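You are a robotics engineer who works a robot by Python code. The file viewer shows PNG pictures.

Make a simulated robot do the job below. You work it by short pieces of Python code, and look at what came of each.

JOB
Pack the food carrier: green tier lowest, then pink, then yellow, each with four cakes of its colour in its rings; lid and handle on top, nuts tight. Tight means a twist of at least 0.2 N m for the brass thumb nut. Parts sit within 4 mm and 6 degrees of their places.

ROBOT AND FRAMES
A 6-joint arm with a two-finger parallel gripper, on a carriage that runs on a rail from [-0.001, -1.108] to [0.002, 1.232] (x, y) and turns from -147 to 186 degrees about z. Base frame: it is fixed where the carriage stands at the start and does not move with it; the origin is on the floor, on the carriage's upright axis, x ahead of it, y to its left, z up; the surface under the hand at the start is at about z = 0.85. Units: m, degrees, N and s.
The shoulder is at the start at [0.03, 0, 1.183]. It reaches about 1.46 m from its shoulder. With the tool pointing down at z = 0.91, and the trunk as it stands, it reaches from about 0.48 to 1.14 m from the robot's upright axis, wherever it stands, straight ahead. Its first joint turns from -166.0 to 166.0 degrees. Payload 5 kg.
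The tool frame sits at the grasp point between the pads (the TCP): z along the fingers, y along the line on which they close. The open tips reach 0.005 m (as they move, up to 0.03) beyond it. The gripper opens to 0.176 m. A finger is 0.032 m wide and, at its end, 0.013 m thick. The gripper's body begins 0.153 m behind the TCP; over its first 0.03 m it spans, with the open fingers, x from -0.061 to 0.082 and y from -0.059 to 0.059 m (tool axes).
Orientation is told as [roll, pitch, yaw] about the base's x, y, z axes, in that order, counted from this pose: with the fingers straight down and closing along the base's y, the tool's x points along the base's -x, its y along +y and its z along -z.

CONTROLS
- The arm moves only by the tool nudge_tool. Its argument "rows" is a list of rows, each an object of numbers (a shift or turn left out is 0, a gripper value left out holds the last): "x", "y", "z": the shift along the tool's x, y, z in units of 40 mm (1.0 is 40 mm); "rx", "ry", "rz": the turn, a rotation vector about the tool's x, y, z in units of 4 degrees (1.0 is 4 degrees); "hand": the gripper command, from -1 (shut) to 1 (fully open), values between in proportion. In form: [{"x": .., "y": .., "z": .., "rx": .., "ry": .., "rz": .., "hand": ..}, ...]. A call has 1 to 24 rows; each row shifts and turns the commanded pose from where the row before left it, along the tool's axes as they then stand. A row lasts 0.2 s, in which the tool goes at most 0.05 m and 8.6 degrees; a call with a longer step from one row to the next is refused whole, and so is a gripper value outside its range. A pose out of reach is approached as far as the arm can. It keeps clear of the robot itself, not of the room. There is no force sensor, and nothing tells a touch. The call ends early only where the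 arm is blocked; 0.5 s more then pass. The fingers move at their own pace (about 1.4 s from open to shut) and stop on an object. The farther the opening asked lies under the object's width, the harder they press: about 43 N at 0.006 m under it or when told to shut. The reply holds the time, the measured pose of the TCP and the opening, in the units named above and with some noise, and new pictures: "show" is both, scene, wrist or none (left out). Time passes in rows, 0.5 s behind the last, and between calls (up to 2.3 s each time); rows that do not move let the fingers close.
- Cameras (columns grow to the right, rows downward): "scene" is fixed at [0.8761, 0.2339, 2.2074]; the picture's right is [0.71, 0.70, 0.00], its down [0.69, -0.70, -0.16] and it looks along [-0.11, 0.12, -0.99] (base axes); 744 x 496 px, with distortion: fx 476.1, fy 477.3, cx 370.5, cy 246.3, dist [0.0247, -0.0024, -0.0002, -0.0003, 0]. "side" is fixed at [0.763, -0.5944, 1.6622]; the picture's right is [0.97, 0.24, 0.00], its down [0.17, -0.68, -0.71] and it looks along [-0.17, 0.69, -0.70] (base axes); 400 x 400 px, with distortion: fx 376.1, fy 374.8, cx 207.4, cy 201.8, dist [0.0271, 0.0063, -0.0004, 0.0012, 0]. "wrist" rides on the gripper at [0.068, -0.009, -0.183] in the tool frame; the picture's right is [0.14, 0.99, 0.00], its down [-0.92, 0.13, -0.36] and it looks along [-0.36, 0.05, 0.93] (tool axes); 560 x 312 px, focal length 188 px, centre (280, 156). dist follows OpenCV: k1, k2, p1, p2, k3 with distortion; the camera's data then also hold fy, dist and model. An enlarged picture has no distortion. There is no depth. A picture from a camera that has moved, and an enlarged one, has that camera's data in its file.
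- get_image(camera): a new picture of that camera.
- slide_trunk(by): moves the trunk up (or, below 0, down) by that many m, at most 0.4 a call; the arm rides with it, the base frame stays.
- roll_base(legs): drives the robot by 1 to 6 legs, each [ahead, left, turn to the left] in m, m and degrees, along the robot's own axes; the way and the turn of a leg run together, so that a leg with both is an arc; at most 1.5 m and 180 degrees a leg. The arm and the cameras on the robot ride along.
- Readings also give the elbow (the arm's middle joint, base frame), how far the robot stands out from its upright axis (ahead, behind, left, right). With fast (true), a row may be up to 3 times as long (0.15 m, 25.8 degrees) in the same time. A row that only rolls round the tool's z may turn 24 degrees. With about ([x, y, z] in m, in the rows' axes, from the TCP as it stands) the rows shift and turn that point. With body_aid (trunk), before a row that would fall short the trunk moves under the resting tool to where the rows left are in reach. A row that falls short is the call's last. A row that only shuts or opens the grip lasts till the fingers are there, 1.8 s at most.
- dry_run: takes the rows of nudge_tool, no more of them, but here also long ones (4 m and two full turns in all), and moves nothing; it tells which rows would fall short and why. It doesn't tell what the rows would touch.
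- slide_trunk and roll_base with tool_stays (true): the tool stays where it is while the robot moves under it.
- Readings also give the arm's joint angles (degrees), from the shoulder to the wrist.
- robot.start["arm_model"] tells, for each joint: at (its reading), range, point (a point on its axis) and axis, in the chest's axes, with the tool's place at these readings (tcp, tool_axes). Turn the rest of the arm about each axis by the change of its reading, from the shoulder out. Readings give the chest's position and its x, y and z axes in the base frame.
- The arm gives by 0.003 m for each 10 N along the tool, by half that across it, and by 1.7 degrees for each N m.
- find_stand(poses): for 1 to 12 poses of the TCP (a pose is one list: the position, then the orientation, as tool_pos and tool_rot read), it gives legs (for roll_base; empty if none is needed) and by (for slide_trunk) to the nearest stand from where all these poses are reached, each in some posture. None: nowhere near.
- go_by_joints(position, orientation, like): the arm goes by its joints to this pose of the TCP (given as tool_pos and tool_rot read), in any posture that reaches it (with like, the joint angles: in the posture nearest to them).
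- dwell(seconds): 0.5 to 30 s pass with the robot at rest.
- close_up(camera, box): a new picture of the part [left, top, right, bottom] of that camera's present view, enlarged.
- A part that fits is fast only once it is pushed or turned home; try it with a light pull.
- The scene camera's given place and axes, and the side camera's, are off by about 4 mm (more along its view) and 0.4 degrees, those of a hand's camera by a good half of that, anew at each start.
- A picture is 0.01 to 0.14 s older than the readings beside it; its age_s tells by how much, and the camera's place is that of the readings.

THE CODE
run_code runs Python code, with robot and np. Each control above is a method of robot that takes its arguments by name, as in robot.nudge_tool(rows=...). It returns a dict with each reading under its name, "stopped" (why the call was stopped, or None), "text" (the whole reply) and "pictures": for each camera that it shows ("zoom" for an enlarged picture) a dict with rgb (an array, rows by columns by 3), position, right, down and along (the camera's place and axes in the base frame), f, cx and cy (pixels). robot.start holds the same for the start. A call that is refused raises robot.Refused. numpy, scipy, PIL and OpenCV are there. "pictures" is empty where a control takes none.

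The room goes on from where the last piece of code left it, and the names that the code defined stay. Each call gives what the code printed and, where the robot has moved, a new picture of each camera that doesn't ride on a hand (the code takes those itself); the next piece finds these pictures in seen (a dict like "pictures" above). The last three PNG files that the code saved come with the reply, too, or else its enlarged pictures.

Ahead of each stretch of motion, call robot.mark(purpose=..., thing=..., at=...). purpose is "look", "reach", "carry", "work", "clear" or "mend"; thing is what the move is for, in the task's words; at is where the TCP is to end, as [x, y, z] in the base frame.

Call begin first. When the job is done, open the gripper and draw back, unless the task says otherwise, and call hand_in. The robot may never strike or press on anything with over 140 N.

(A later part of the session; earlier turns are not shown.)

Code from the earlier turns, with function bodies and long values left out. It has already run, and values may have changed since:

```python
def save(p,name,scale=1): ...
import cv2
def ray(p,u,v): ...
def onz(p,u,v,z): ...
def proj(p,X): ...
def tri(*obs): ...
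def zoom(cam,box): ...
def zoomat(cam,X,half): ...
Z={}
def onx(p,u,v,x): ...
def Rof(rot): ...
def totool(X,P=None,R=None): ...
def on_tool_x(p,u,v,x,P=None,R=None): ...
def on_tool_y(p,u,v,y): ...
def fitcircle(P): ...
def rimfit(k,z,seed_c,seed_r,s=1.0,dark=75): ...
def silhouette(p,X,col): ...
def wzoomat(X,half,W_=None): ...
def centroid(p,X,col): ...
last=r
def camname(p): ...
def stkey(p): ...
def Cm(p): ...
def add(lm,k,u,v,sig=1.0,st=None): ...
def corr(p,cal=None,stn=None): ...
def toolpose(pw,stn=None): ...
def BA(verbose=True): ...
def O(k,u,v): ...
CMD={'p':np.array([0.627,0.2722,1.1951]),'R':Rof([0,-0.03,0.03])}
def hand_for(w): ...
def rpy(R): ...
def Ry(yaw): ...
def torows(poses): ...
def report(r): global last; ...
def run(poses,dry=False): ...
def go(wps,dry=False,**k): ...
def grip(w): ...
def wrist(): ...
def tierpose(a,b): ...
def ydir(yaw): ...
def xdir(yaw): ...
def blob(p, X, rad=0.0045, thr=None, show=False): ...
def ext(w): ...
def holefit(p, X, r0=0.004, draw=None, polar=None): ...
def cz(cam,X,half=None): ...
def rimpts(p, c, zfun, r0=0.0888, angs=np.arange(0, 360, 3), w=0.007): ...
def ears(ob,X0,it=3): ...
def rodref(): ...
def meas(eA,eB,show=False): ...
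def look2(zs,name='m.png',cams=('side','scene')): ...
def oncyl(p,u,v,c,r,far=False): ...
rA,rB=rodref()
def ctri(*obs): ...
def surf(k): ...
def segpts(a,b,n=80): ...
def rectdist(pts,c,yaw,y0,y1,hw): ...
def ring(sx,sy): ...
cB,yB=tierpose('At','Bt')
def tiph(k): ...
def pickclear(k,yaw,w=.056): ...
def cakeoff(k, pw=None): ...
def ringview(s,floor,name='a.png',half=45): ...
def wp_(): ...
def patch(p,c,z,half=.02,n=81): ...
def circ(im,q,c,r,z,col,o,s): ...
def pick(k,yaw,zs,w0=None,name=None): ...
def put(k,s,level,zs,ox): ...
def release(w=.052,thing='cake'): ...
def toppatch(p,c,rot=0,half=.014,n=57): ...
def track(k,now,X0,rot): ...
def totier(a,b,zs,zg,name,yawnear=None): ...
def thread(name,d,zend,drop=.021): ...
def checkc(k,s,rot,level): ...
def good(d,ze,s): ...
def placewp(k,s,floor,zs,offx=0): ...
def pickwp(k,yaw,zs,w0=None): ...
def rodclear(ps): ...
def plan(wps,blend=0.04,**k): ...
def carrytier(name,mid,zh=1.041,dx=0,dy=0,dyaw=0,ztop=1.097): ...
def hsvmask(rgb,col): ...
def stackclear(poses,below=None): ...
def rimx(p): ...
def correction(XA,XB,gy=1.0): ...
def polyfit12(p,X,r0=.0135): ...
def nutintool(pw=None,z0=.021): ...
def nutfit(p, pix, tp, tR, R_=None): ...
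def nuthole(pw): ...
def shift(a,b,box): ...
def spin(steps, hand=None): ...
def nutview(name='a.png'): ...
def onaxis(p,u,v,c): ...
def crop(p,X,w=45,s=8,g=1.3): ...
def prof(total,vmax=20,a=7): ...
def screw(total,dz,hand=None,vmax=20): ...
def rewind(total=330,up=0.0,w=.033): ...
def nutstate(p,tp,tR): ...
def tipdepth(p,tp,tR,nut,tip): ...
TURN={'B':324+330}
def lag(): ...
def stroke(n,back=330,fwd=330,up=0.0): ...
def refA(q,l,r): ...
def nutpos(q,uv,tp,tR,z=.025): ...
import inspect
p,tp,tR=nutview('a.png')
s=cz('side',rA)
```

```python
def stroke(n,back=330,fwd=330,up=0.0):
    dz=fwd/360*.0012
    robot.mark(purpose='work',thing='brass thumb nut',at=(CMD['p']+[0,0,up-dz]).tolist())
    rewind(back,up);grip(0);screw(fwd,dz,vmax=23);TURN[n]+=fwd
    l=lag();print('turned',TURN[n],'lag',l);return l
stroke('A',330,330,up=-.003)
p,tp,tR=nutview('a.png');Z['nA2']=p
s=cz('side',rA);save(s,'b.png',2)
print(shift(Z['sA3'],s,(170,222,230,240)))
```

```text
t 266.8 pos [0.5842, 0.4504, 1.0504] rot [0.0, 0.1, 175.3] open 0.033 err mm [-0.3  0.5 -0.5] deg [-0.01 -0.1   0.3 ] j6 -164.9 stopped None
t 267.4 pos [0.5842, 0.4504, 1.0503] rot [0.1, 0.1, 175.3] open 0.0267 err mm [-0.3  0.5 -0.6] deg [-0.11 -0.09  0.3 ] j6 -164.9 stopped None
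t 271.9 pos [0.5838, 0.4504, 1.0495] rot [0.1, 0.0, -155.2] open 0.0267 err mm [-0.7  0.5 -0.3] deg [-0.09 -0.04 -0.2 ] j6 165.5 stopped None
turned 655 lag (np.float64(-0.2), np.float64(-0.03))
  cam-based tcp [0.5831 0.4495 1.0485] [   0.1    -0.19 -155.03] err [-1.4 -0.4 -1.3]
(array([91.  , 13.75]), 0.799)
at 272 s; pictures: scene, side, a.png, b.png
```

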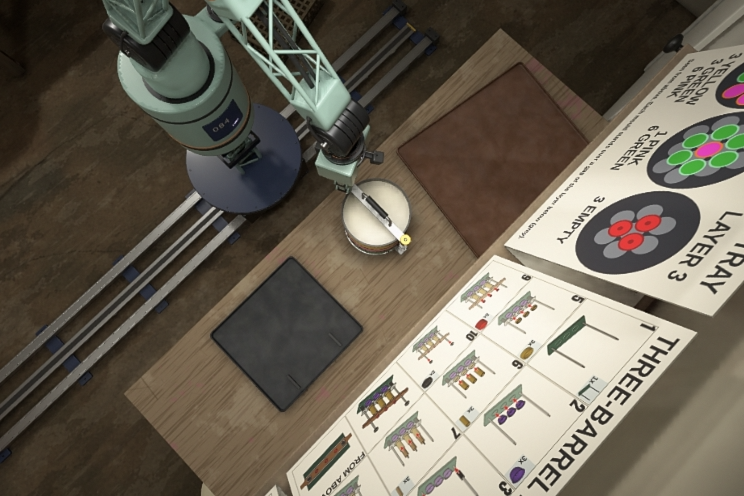

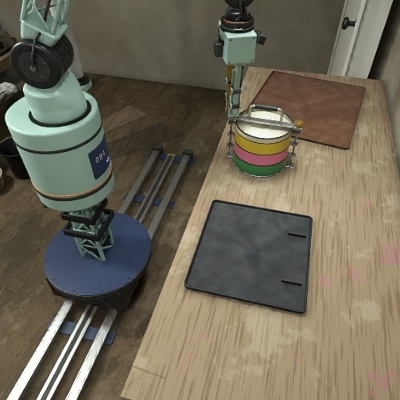

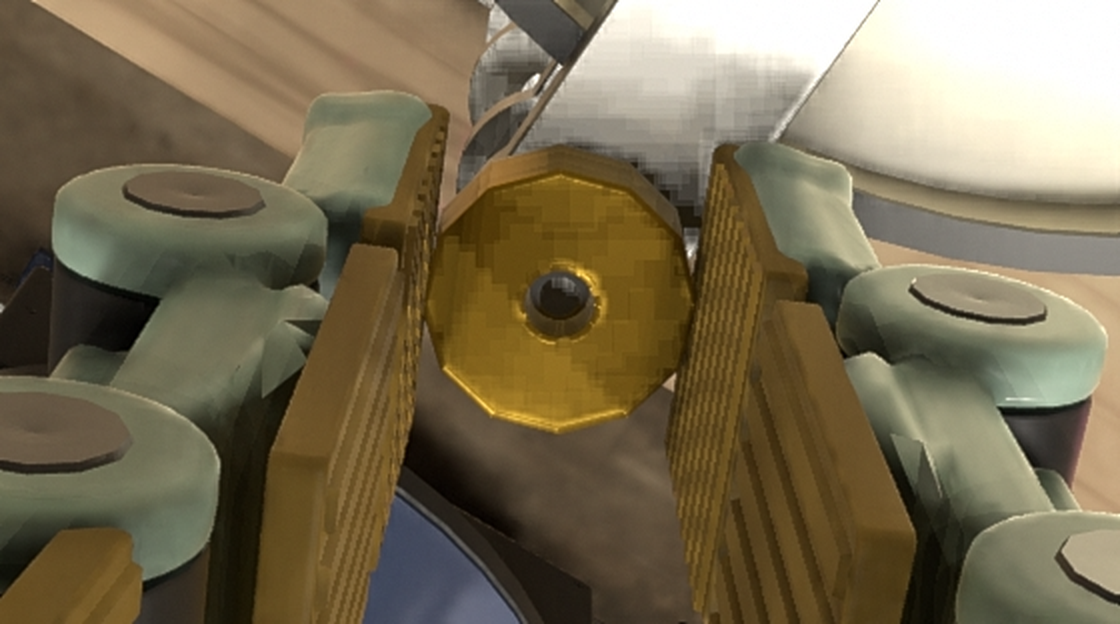

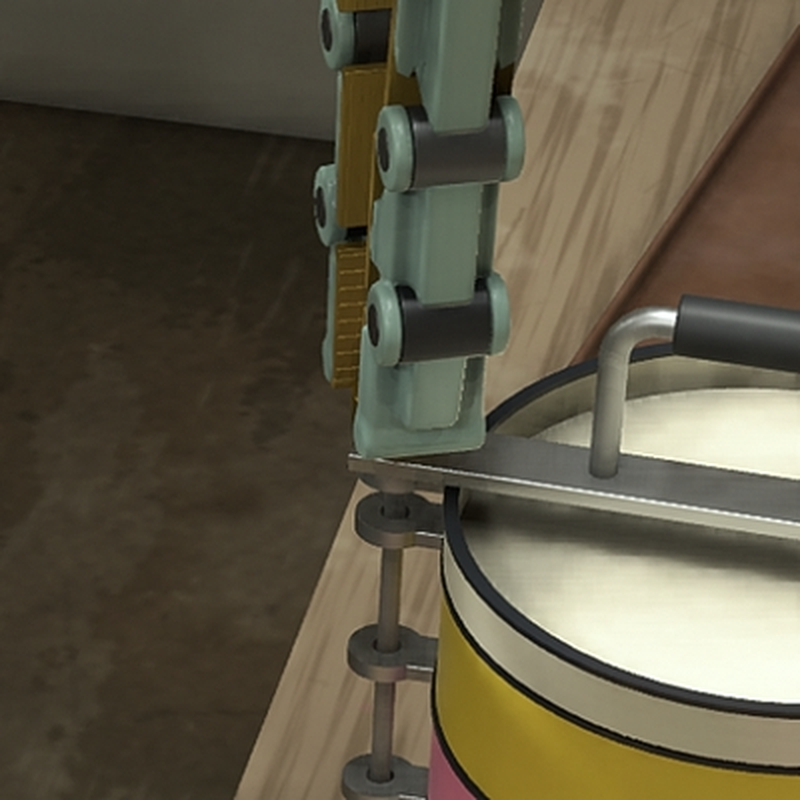

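```python
for i in range(2):
    l=stroke('A',330,330)
    if np.mean(l)>0.6:break
p,tp,tR=nutview('a.png');Z['nA4']=p
s=cz('side',rA);save(s,'b.png',2);Z['sA_4']=s
print([k for k in Z if 'n' in k or 'B' in k])
```

```text
t 276.7 pos [0.5838, 0.4502, 1.0492] rot [-0.1, -0.1, 175.1] open 0.0335 err mm [-0.7  0.3 -0.6] deg [0.11 0.09 0.1 ] j6 -165.2 stopped None
t 277.2 pos [0.5838, 0.4501, 1.0492] rot [-0.1, -0.1, 175.2] open 0.0268 err mm [-0.7  0.2 -0.6] deg [0.11 0.09 0.2 ] j6 -165.3 stopped None
t 281.7 pos [0.5838, 0.4503, 1.0466] rot [-0.1, 0.1, -154.8] open 0.0268 err mm [-0.7  0.4 -2.1] deg [ 0.13 -0.05  0.2 ] j6 164.7 stopped None
turned 985 lag (np.float64(0.2), np.float64(0.33))
t 286.6 pos [0.5838, 0.4507, 1.0465] rot [0.2, -0.1, 175.2] open 0.0335 err mm [-0.7  0.8 -2.2] deg [-0.19  0.12  0.2 ] j6 -164.6 stopped None
t 287.4 pos [0.5838, 0.4506, 1.0465] rot [0.2, -0.1, 175.2] open 0.025 err mm [-0.7  0.7 -2.2] deg [-0.19  0.12  0.2 ] j6 -164.5 stopped None
t 291.9 pos [0.5834, 0.4488, 1.0468] rot [0.1, 0.1, -155.1] open 0.025 err mm [-1.1 -1.1 -0.8] deg [-0.05 -0.13 -0.1 ] j6 165.4 stopped None
turned 1315 lag (np.float64(-0.1), np.float64(-0.2))
  cam-based tcp [0.5839 0.4504 1.0461] [   0.08   -0.03 -155.2 ] err [-0.6  0.5 -1.5]
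['s_green', 's_rodB', 't_green', 't_pink', 's_handle', 't_nuts', 's_nuts', 't_handle', 'w1_B', 'w1_n', 's4_B', 't4_B', 'w4_Ln', 'w4_Pn', 'w4_Yn', 'wh_B', 'wn2', 'wn2g', 'sB14', 'wB1', 'wB2', 'sB2', 'wB3', 'sB3', 'wB4', 'sB4', 'wB5', 'sB5', 'wB6', 'wB7', 'sB7', 'wB8', 'sB18', 'wB18', 'wn1', 'sn1', 'wn1g', 'sn1g', 'sA_eng', 'nA1', 'nA2', 'nA4']
at 292 s; pictures: scene, side, a.png, b.png
```

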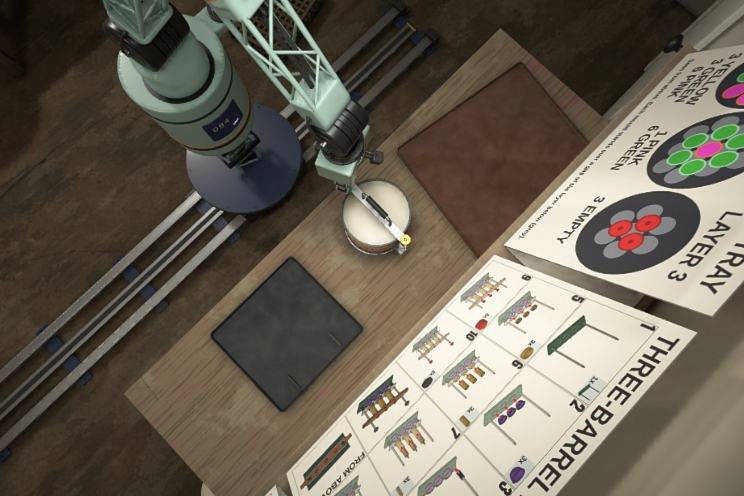

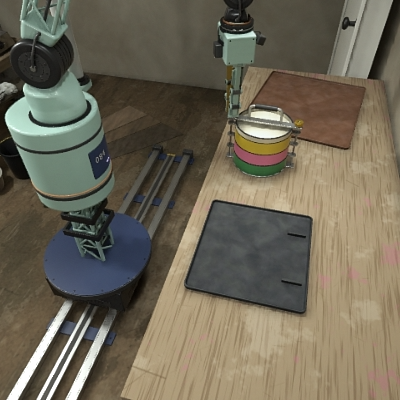

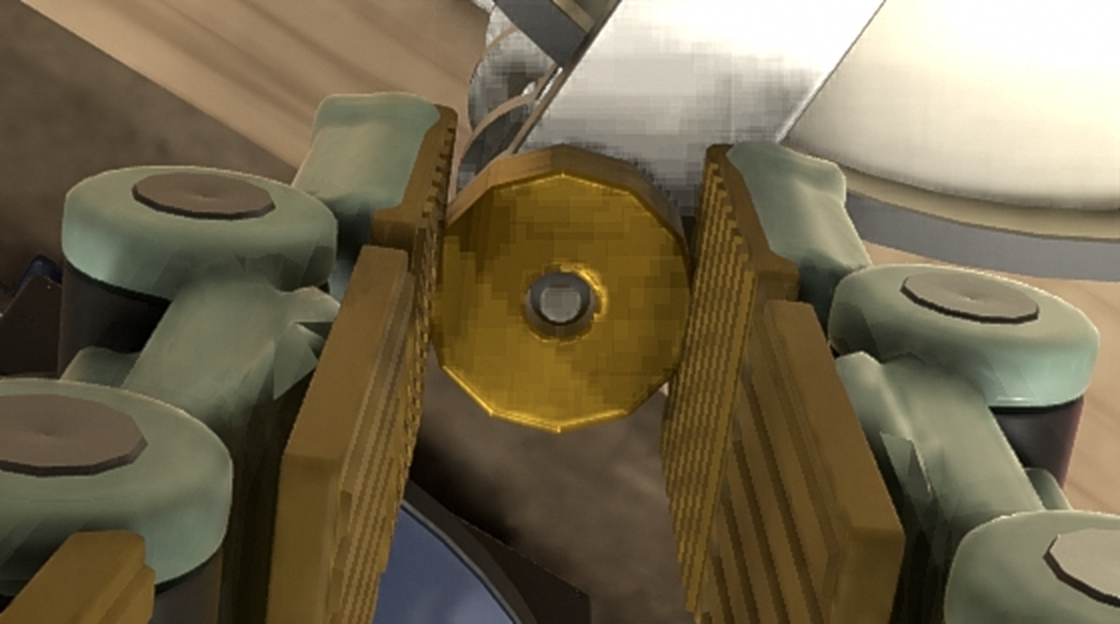

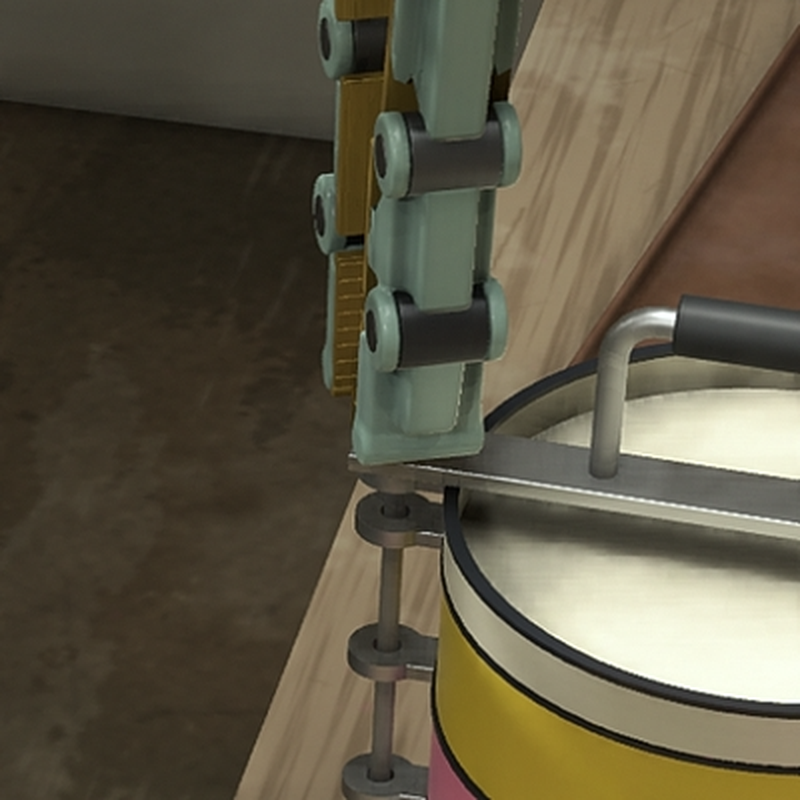

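```python
from PIL import Image
ks=['wB3','wB4','wB5','wB6','wB7','wB8','nA1','nA2','nA4']
ims=[]
for k in ks:
    a=np.asarray(Z[k]['rgb']);print(k,a.shape)
    h,w=a.shape[:2]
    c=a[h//2-90:h//2+70,w//2-80:w//2+80]
    c=cv2.resize(np.ascontiguousarray(c),None,fx=2.4,fy=2.4,interpolation=cv2.INTER_CUBIC)
    cv2.putText(c,k,(5,20),cv2.FONT_HERSHEY_SIMPLEX,.7,(255,0,0),2)
    ims.append(c)
Image.fromarray(np.vstack([np.hstack(ims[i:i+3]) for i in (0,3,6)]).astype('uint8')).save('a.png')
```

```text
wB3 (312, 560, 3)
wB4 (312, 560, 3)
wB5 (312, 560, 3)
wB6 (312, 560, 3)
wB7 (312, 560, 3)
wB8 (312, 560, 3)
nA1 (312, 560, 3)
nA2 (312, 560, 3)
nA4 (312, 560, 3)
at 292 s; pictures: a.png
```

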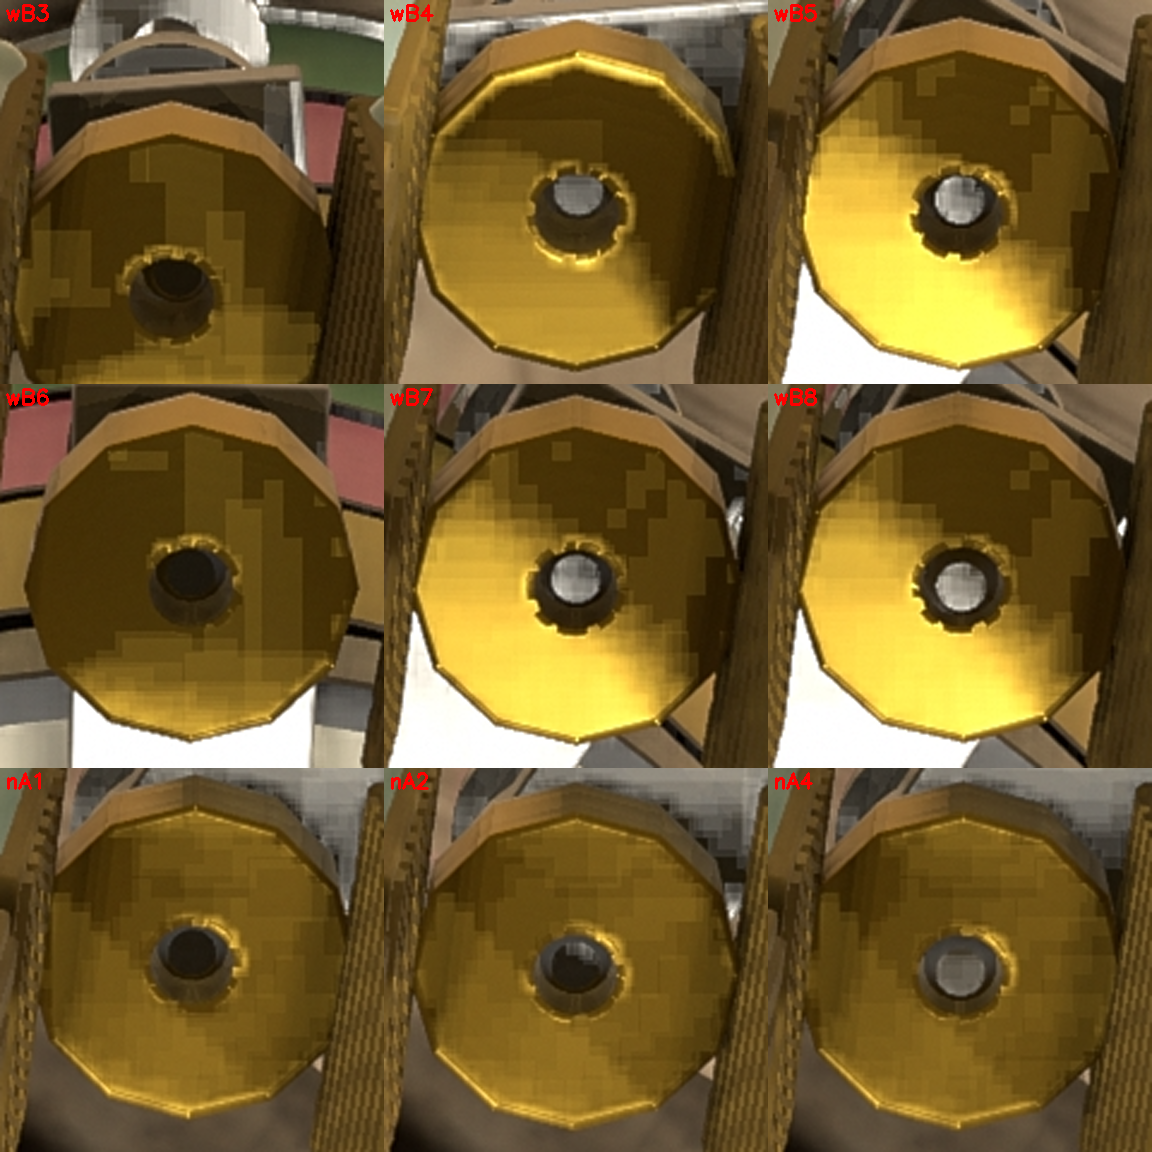

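```python
l=stroke('A',330,110)
Z['tA_a']=cz('scene',[cB[0],cB[1],1.0])
LOG=[(TURN['A'],l)]
def creep(n,step,nmax,thr=.65):
    for i in range(nmax):
        if last_j6()+step>168:print('end of wrist travel');break
        robot.mark(purpose='work',thing='brass thumb nut',at=CMD['p'].tolist())
        screw(step,step/360*.0012,vmax=14);TURN[n]+=step;l=lag();LOG.append((TURN[n],l));print(TURN[n],l)
        if np.mean(l)>thr:break
print([k for k in last.keys()])
def last_j6():
    k=[k for k in last if 'joint' in k and 'angle' in k][0];return last[k][-1]
print(last_j6())
p,tp,tR=nutview('a.png');Z['nA5']=p
s=cz('side',rB);save(s,'b.png',2)
```

```text
t 296.9 pos [0.5852, 0.45, 1.0463] rot [0.0, -0.1, 175.4] open 0.0332 err mm [ 0.7  0.1 -1.3] deg [0.01 0.1  0.4 ] j6 -165.2 stopped None
t 297.6 pos [0.5848, 0.4499, 1.0467] rot [0.0, -0.1, 175.4] open 0.0267 err mm [ 0.3 -0.  -0.9] deg [0.01 0.1  0.4 ] j6 -165.2 stopped None
t 299.6 pos [0.5828, 0.4492, 1.0462] rot [0.2, 0.0, 65.0] open 0.0267 err mm [-1.7 -0.7 -1. ] deg [ 0.08  0.18 -0.  ] j6 -55.1 stopped None
turned 1425 lag (np.float64(-0.0), np.float64(0.05))
['stopped', 'text', 'clock', 'tool_pos', 'tool_rot', 'opening', 'joint angles', 'elbow', "joints allow a turn about the tool's z of", 'trunk travel left (down, up)', 'robot x, y, heading', 'stands out', 'chest position', 'chest axes', 'pictures']
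-55.1
  cam-based tcp [0.5848 0.4489 1.0451] [ 0.19 -0.14 65.04] err [ 0.3 -1.  -2.1]
at 300 s; pictures: scene, side, a.png, b.png
```

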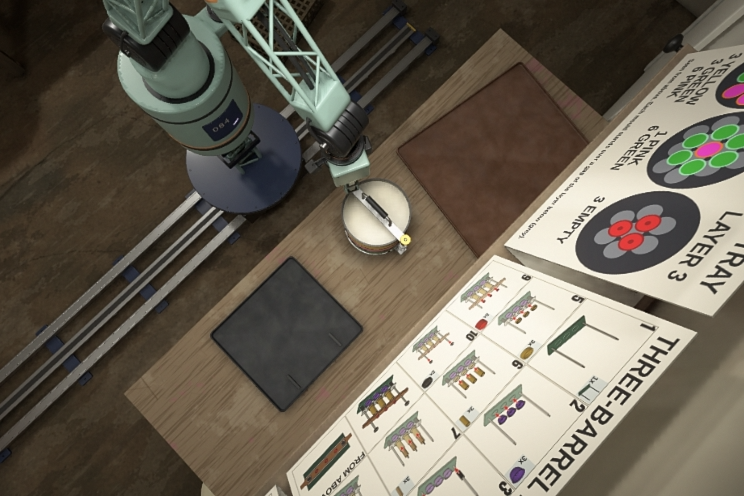

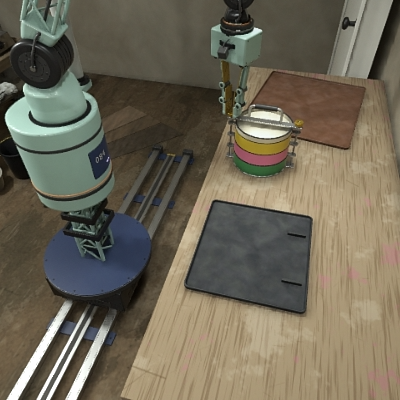

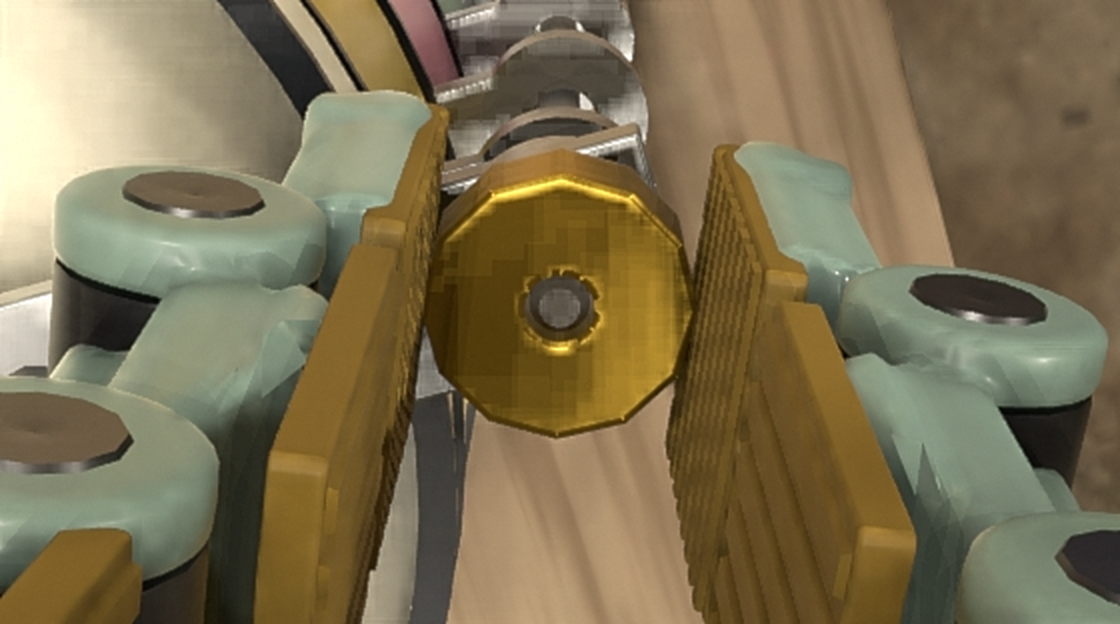

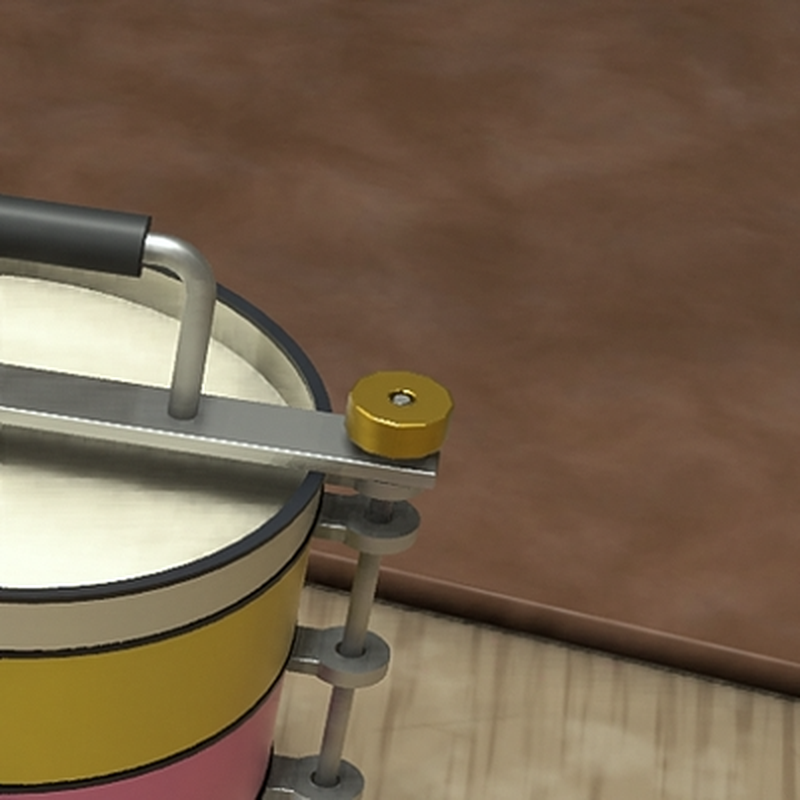

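```python
Z['refB']=cz('side',rB)
def moved(n):
    if n=='A':
        return shift(Z['refB'],cz('side',rB),(165,178,235,250))
    return shift(Z['refA'],cz('side',rA),(165,178,235,250))
def creep(n,step,nmax,thr=.65):
    for i in range(nmax):
        if last_j6()+step>168:print('end of wrist travel');break
        robot.mark(purpose='work',thing='brass thumb nut',at=CMD['p'].tolist())
        screw(step,step/360*.0012,vmax=14);TURN[n]+=step;l=lag();LOG.append((TURN[n],l));m=moved(n);print('   ',TURN[n],l,m)
        if np.mean(l)>thr or np.abs(m[0]).max()>1.0:break
creep('A',30,6)
p,tp,tR=nutview('a.png');Z['nA6']=p
s=cz('side',rB);save(s,'b.png',2)
```

```text
t 300.8 pos [0.5825, 0.4493, 1.0462] rot [0.2, -0.1, 35.2] open 0.0267 err mm [-2.  -0.6 -0.9] deg [0.22 0.03 0.2 ] j6 -25.5 stopped None
    1455 (np.float64(0.2), np.float64(0.32)) (array([0., 0.]), 0.997)
t 301.9 pos [0.5843, 0.4498, 1.0452] rot [0.0, 0.2, 5.0] open 0.0256 err mm [-0.2 -0.1 -1.8] deg [-0.02  0.2  -0.  ] j6 5.4 stopped None
    1485 (np.float64(-0.0), np.float64(0.09)) (array([0., 0.]), 0.996)
t 303.1 pos [0.5842, 0.4496, 1.0451] rot [-0.1, 0.0, -24.6] open 0.025 err mm [-0.3 -0.3 -1.8] deg [-0.09  0.04  0.4 ] j6 34.8 stopped None
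    1515 (np.float64(0.4), np.float64(0.49)) (array([0., 0.]), 0.996)
t 304.2 pos [0.584, 0.4495, 1.0451] rot [-0.1, 0.1, -54.1] open 0.0254 err mm [-0.5 -0.4 -1.7] deg [0.02 0.14 0.9 ] j6 64.2 stopped None
    1545 (np.float64(0.9), np.float64(0.95)) (array([0., 0.]), 0.996)
  cam-based tcp [0.5837 0.4481 1.0457] [ -0.09   0.07 -54.05] err [-0.7 -1.8 -1.1]
at 304 s; pictures: scene, side, a.png, b.png
```

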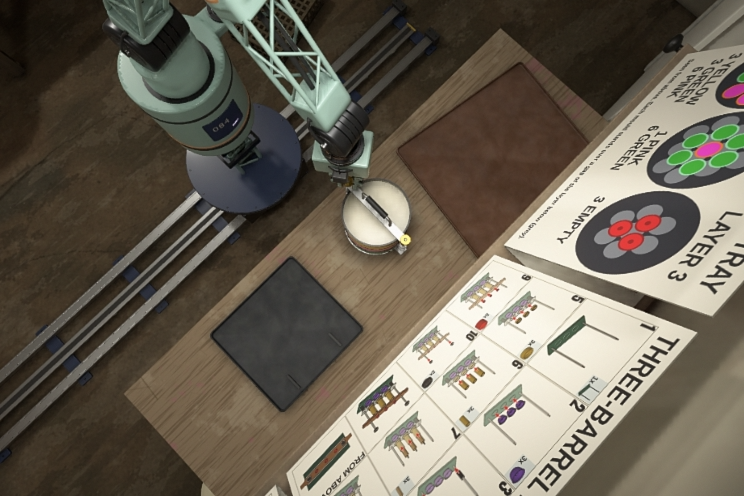

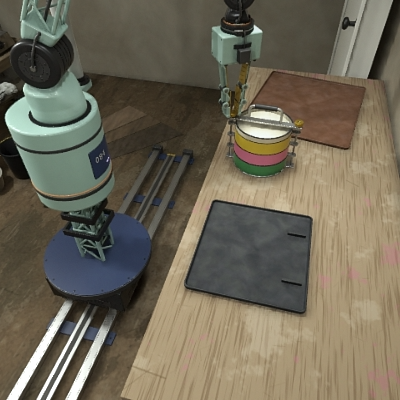

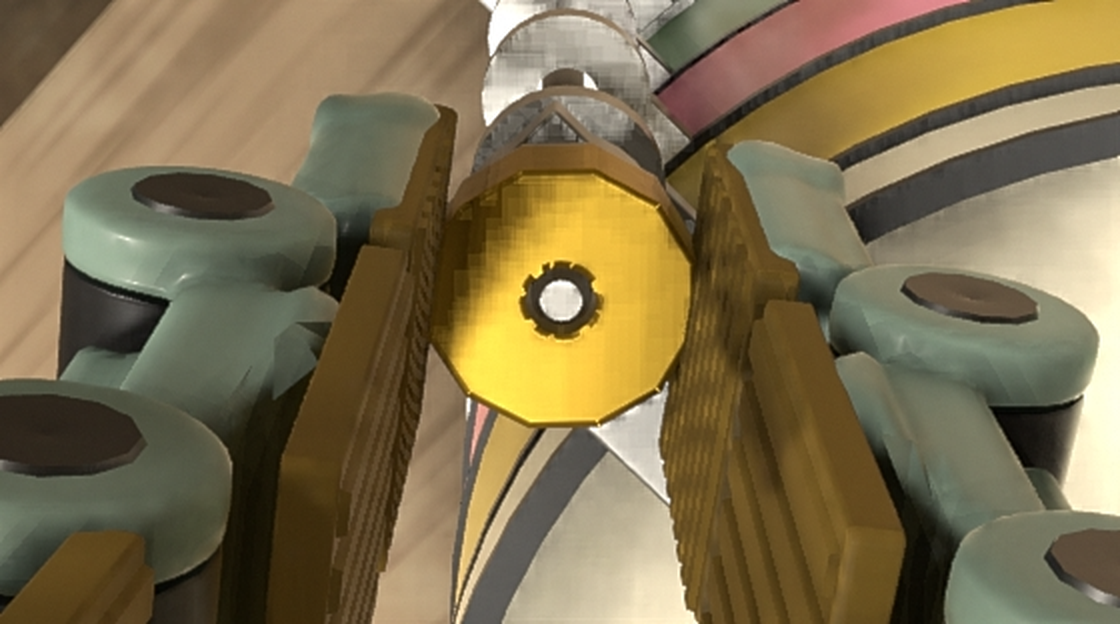

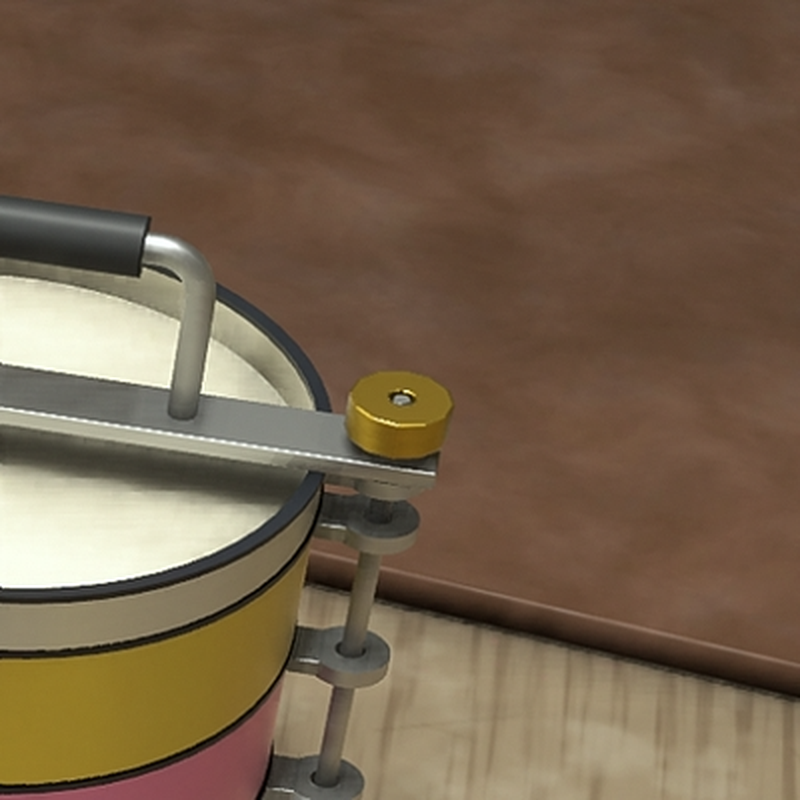

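```python
Z['wA_before']=wrist()
creep('A',12,1)
p,tp,tR=nutview('a.png');Z['nA7']=p;Z['wA_tight']=wrist()
s=cz('side',rB);save(s,'b.png',2)
```

```text
t 304.9 pos [0.5839, 0.4495, 1.0451] rot [-0.1, 0.1, -65.9] open 0.0254 err mm [-0.6 -0.4 -1.7] deg [0.05 0.13 1.1 ] j6 75.8 stopped None
    1557 (np.float64(1.1), np.float64(1.25)) (array([0., 0.]), 0.995)
  cam-based tcp [0.5836 0.4493 1.046 ] [ -0.04  -0.04 -65.75] err [-0.8 -0.6 -0.8]
at 305 s; pictures: scene, side, a.png, b.png
```

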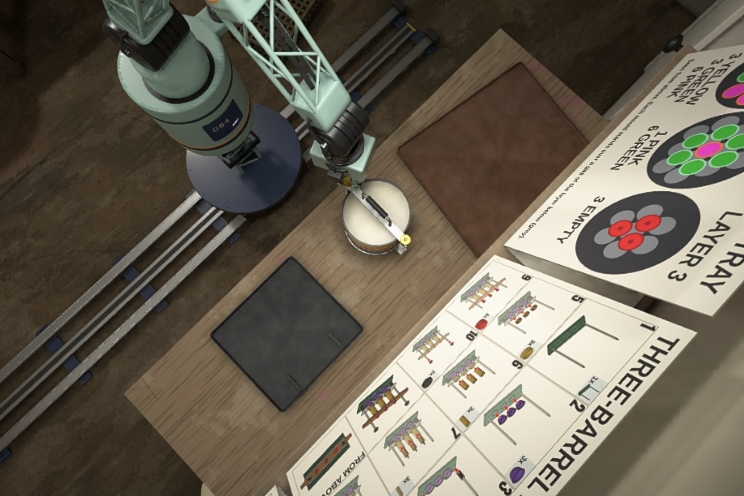

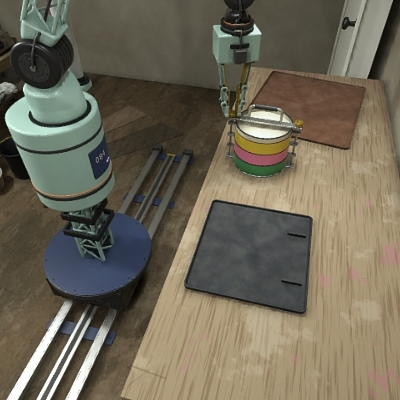

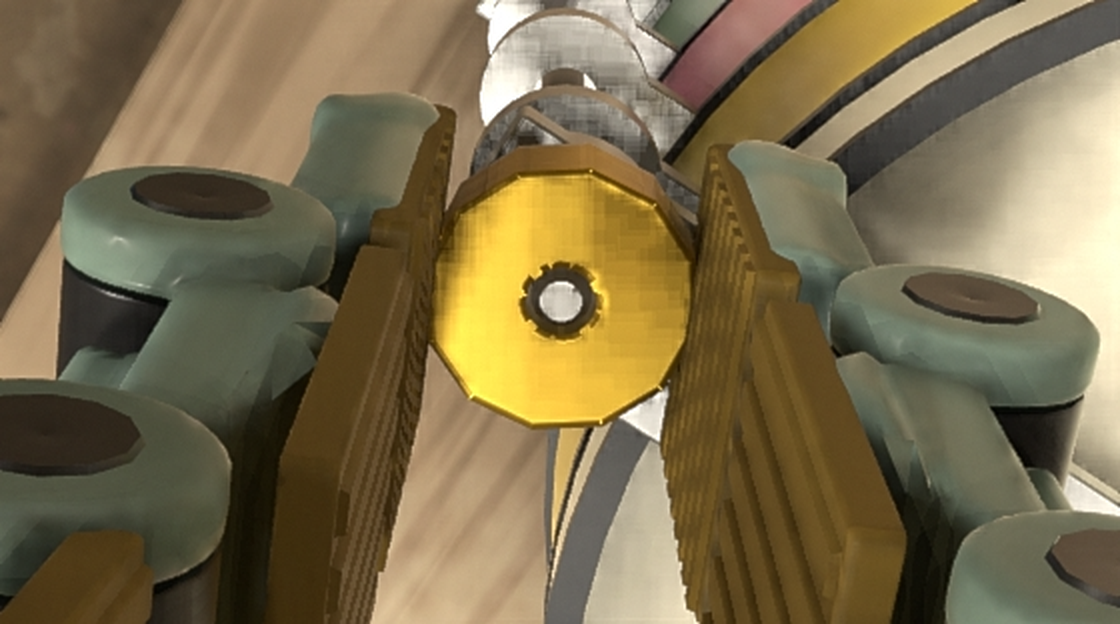

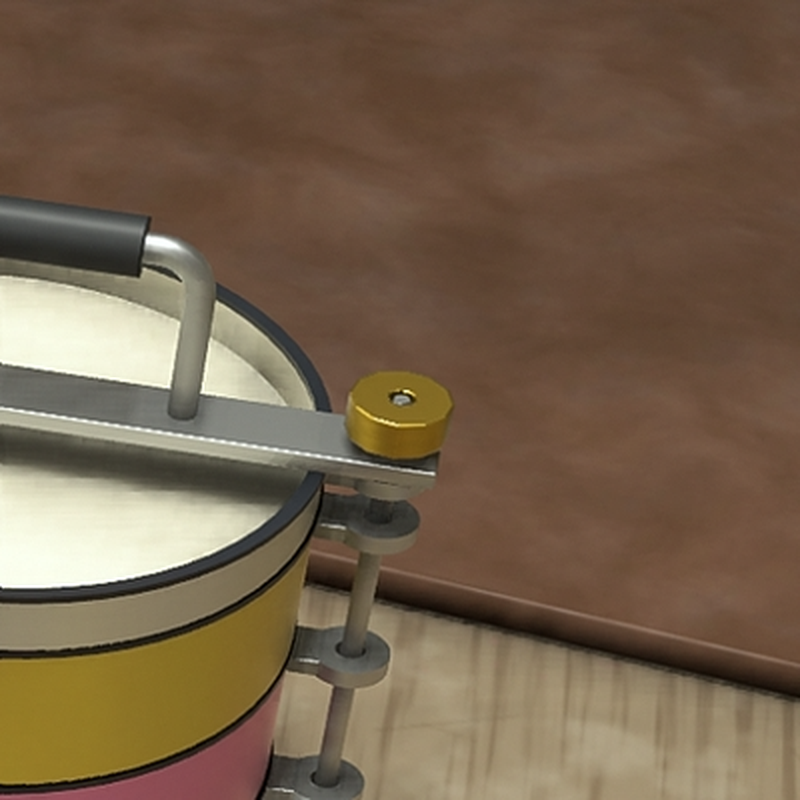

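```python
release(.036,'brass thumb nut')
print(lag())
w2=wrist();Z['wA_rel']=w2
def imrot(a,b):
    # rotation about the vertical between two wrist pictures, from the table plane
    A=cv2.cvtColor(np.asarray(a['rgb']).astype('uint8'),cv2.COLOR_RGB2GRAY);B=cv2.cvtColor(np.asarray(b['rgb']).astype('uint8'),cv2.COLOR_RGB2GRAY)
    m=np.zeros_like(A);m[:200]=255;m[125:,170:390]=0
    p0=cv2.goodFeaturesToTrack(A,300,.005,6,mask=m);p1,st,e=cv2.calcOpticalFlowPyrLK(A,B,p0,None,winSize=(21,21))
    ok=st[:,0]==1;p0=p0[ok,0];p1=p1[ok,0];q=corr(a)
    X0=np.array([onz(q,u,v,.85)[:2] for u,v in p0]);X1=np.array([onz(q,u,v,.85)[:2] for u,v in p1])
    M,inl=cv2.estimateAffinePartial2D(X0.astype('float32')*1000,X1.astype('float32')*1000,ransacReprojThreshold=1.5)
    return np.degrees(np.arctan2(M[1,0],M[0,0])),int(inl.sum()),len(inl)
print('spring-back',imrot(Z['wA_tight'],w2),'step',imrot(Z['wA_before'],Z['wA_tight']))
p,tp,tR=nutview('a.png')
t=cz('scene',rB);save(t,'b.png',2);Z['tB_pre']=t
```

```text
t 305.6 pos [0.584, 0.4495, 1.0451] rot [-0.1, 0.1, -66.8] open 0.0362 err mm [-0.5 -0.4 -1.7] deg [0.05 0.13 0.2 ] j6 76.8 stopped None
(np.float64(0.2), np.float64(0.27))
spring-back (np.float64(0.9989491614006908), 248, 292) step (np.float64(11.46871957653248), 29, 232)
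  cam-based tcp [0.5834 0.4487 1.0447] [ -0.03  -0.   -66.73] err [-1.  -1.2 -2.1]
at 306 s; pictures: scene, side, a.png, b.png
```

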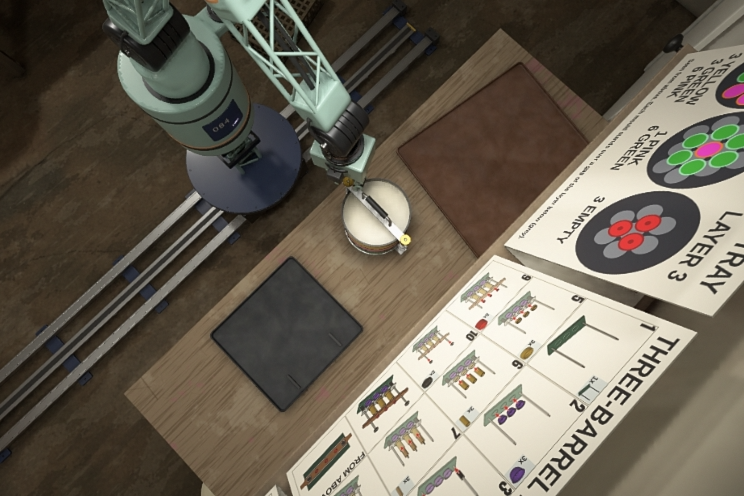

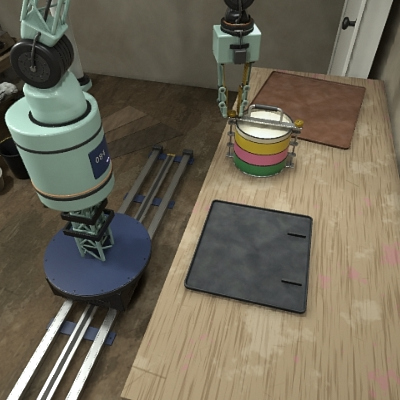

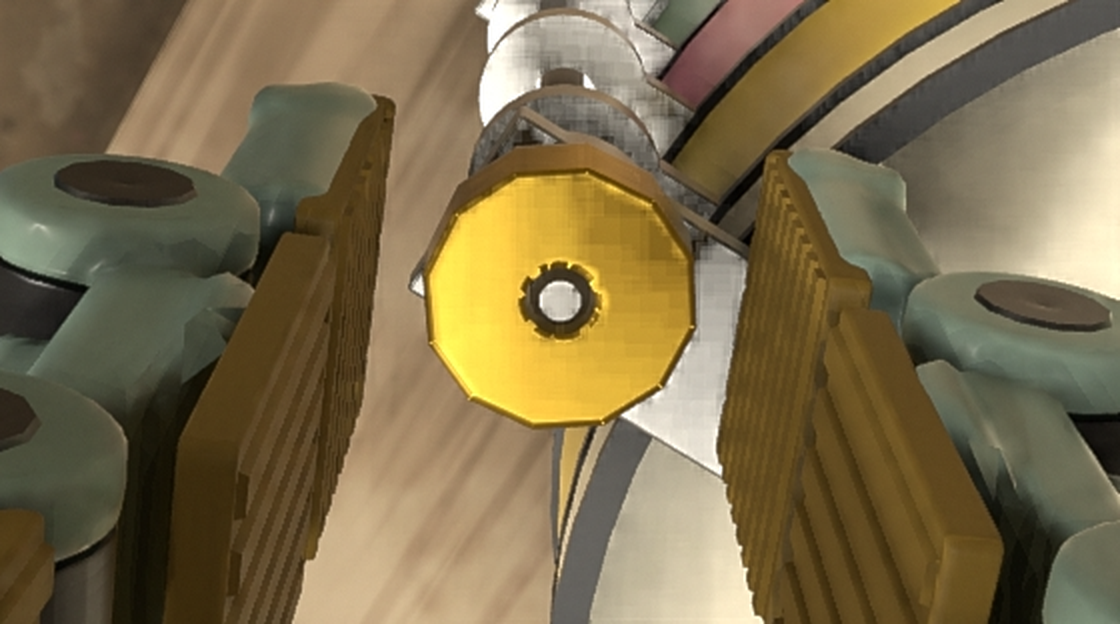

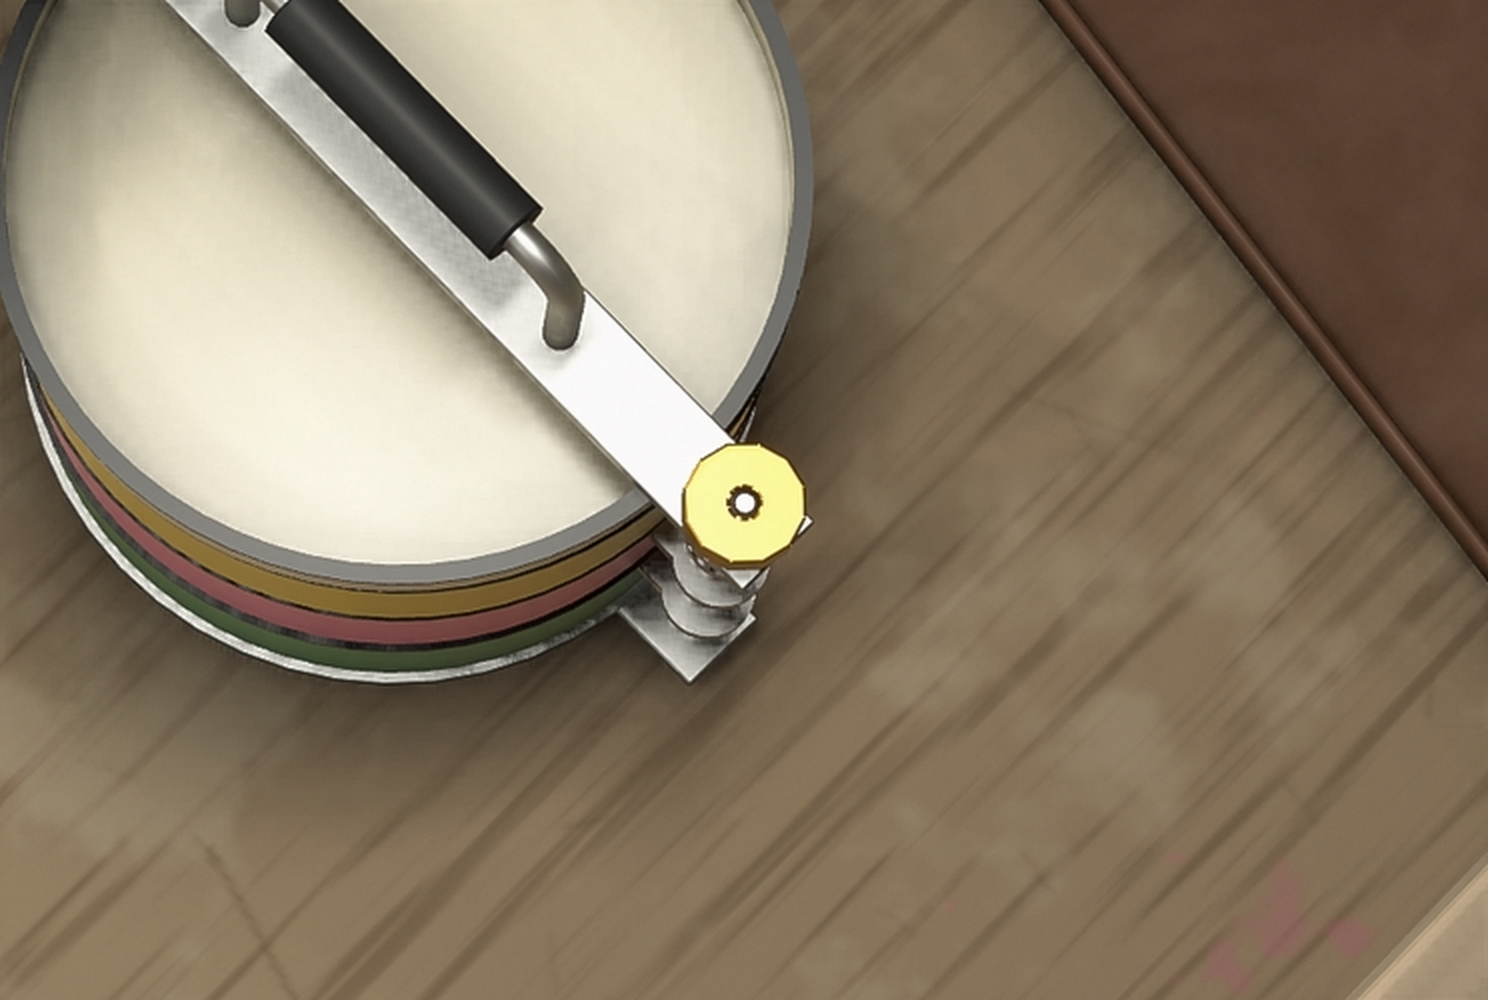

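```python
ACMD=CMD['p'].copy()
tgt=np.array([0.7957,0.4444,1.0463])
wps=[(np.r_[ACMD[:2],1.115],-60,.03,.04),(np.r_[tgt[:2],1.115],-15,.045,.04),(tgt,-15,.018,.04)]
ps=plan(wps,blend=.02)
for q in ps:print(np.round(q[0],3),round(np.degrees(np.arctan2(-q[1][1,0],-q[1][0,0])),1),q[2])
go(wps,blend=.02,dry=True)
```

```text
[0.584 0.45  1.053] -66.4 0.04
[0.584 0.45  1.072] -64.4 0.04
[0.585 0.45  1.101] -61.4 0.04
[0.606 0.449 1.115] -55.3 0.04
[0.643 0.448 1.115] -47.5 0.04
[0.681 0.447 1.115] -39.5 0.04
[0.718 0.446 1.115] -31.6 0.04
[0.754 0.445 1.115] -23.8 0.04
[0.782 0.445 1.114] -17.9 0.04
[0.794 0.444 1.105] -15.0 0.04
[0.796 0.444 1.087] -15.0 0.04
[0.796 0.444 1.07 ] -15.0 0.04
[0.796 0.444 1.053] -15.0 0.04
[0.796 0.444 1.046] -15.0 0.04
14 every row is in reach
at 306 s; pictures: scene, side
```

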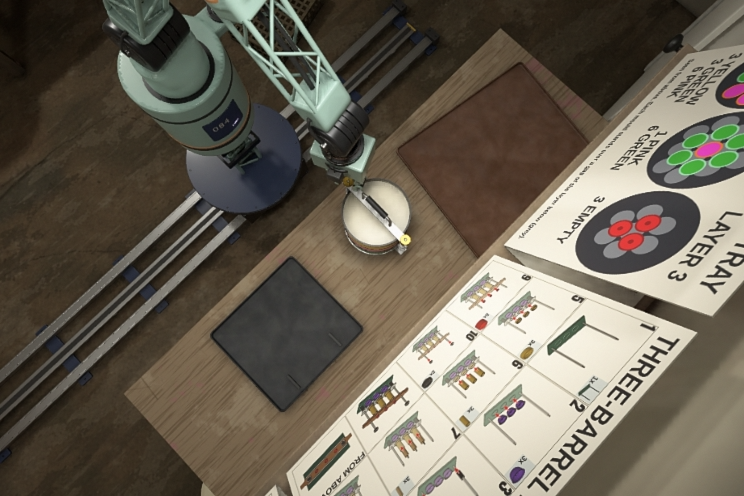

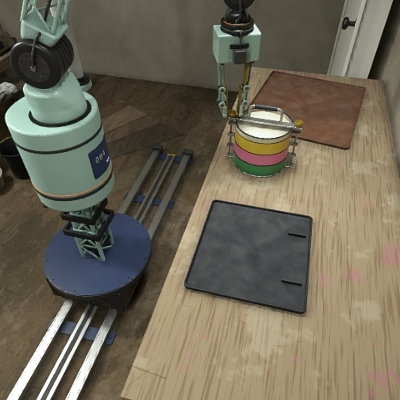

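```python
robot.mark(purpose='reach',thing='brass thumb nut',at=tgt.tolist())
go(wps,blend=.02)
print(lag())
p,tp,tR=nutview('a.png');Z['nB_o']=p
Z['refA']=cz('side',rA);save(Z['refA'],'b.png',2)
```

```text
t 308.8 pos [0.7946, 0.4443, 1.0439] rot [0.0, 0.4, -14.9] open 0.0399 err mm [-1.1 -0.1 -2.4] deg [0.1  0.39 0.1 ] j6 21.7 stopped None
(np.float64(0.1), np.float64(0.18))
  cam-based tcp [0.7954 0.444  1.0441] [  0.11   0.19 -14.82] err [-0.3 -0.4 -2.2]
at 309 s; pictures: scene, side, a.png, b.png
```

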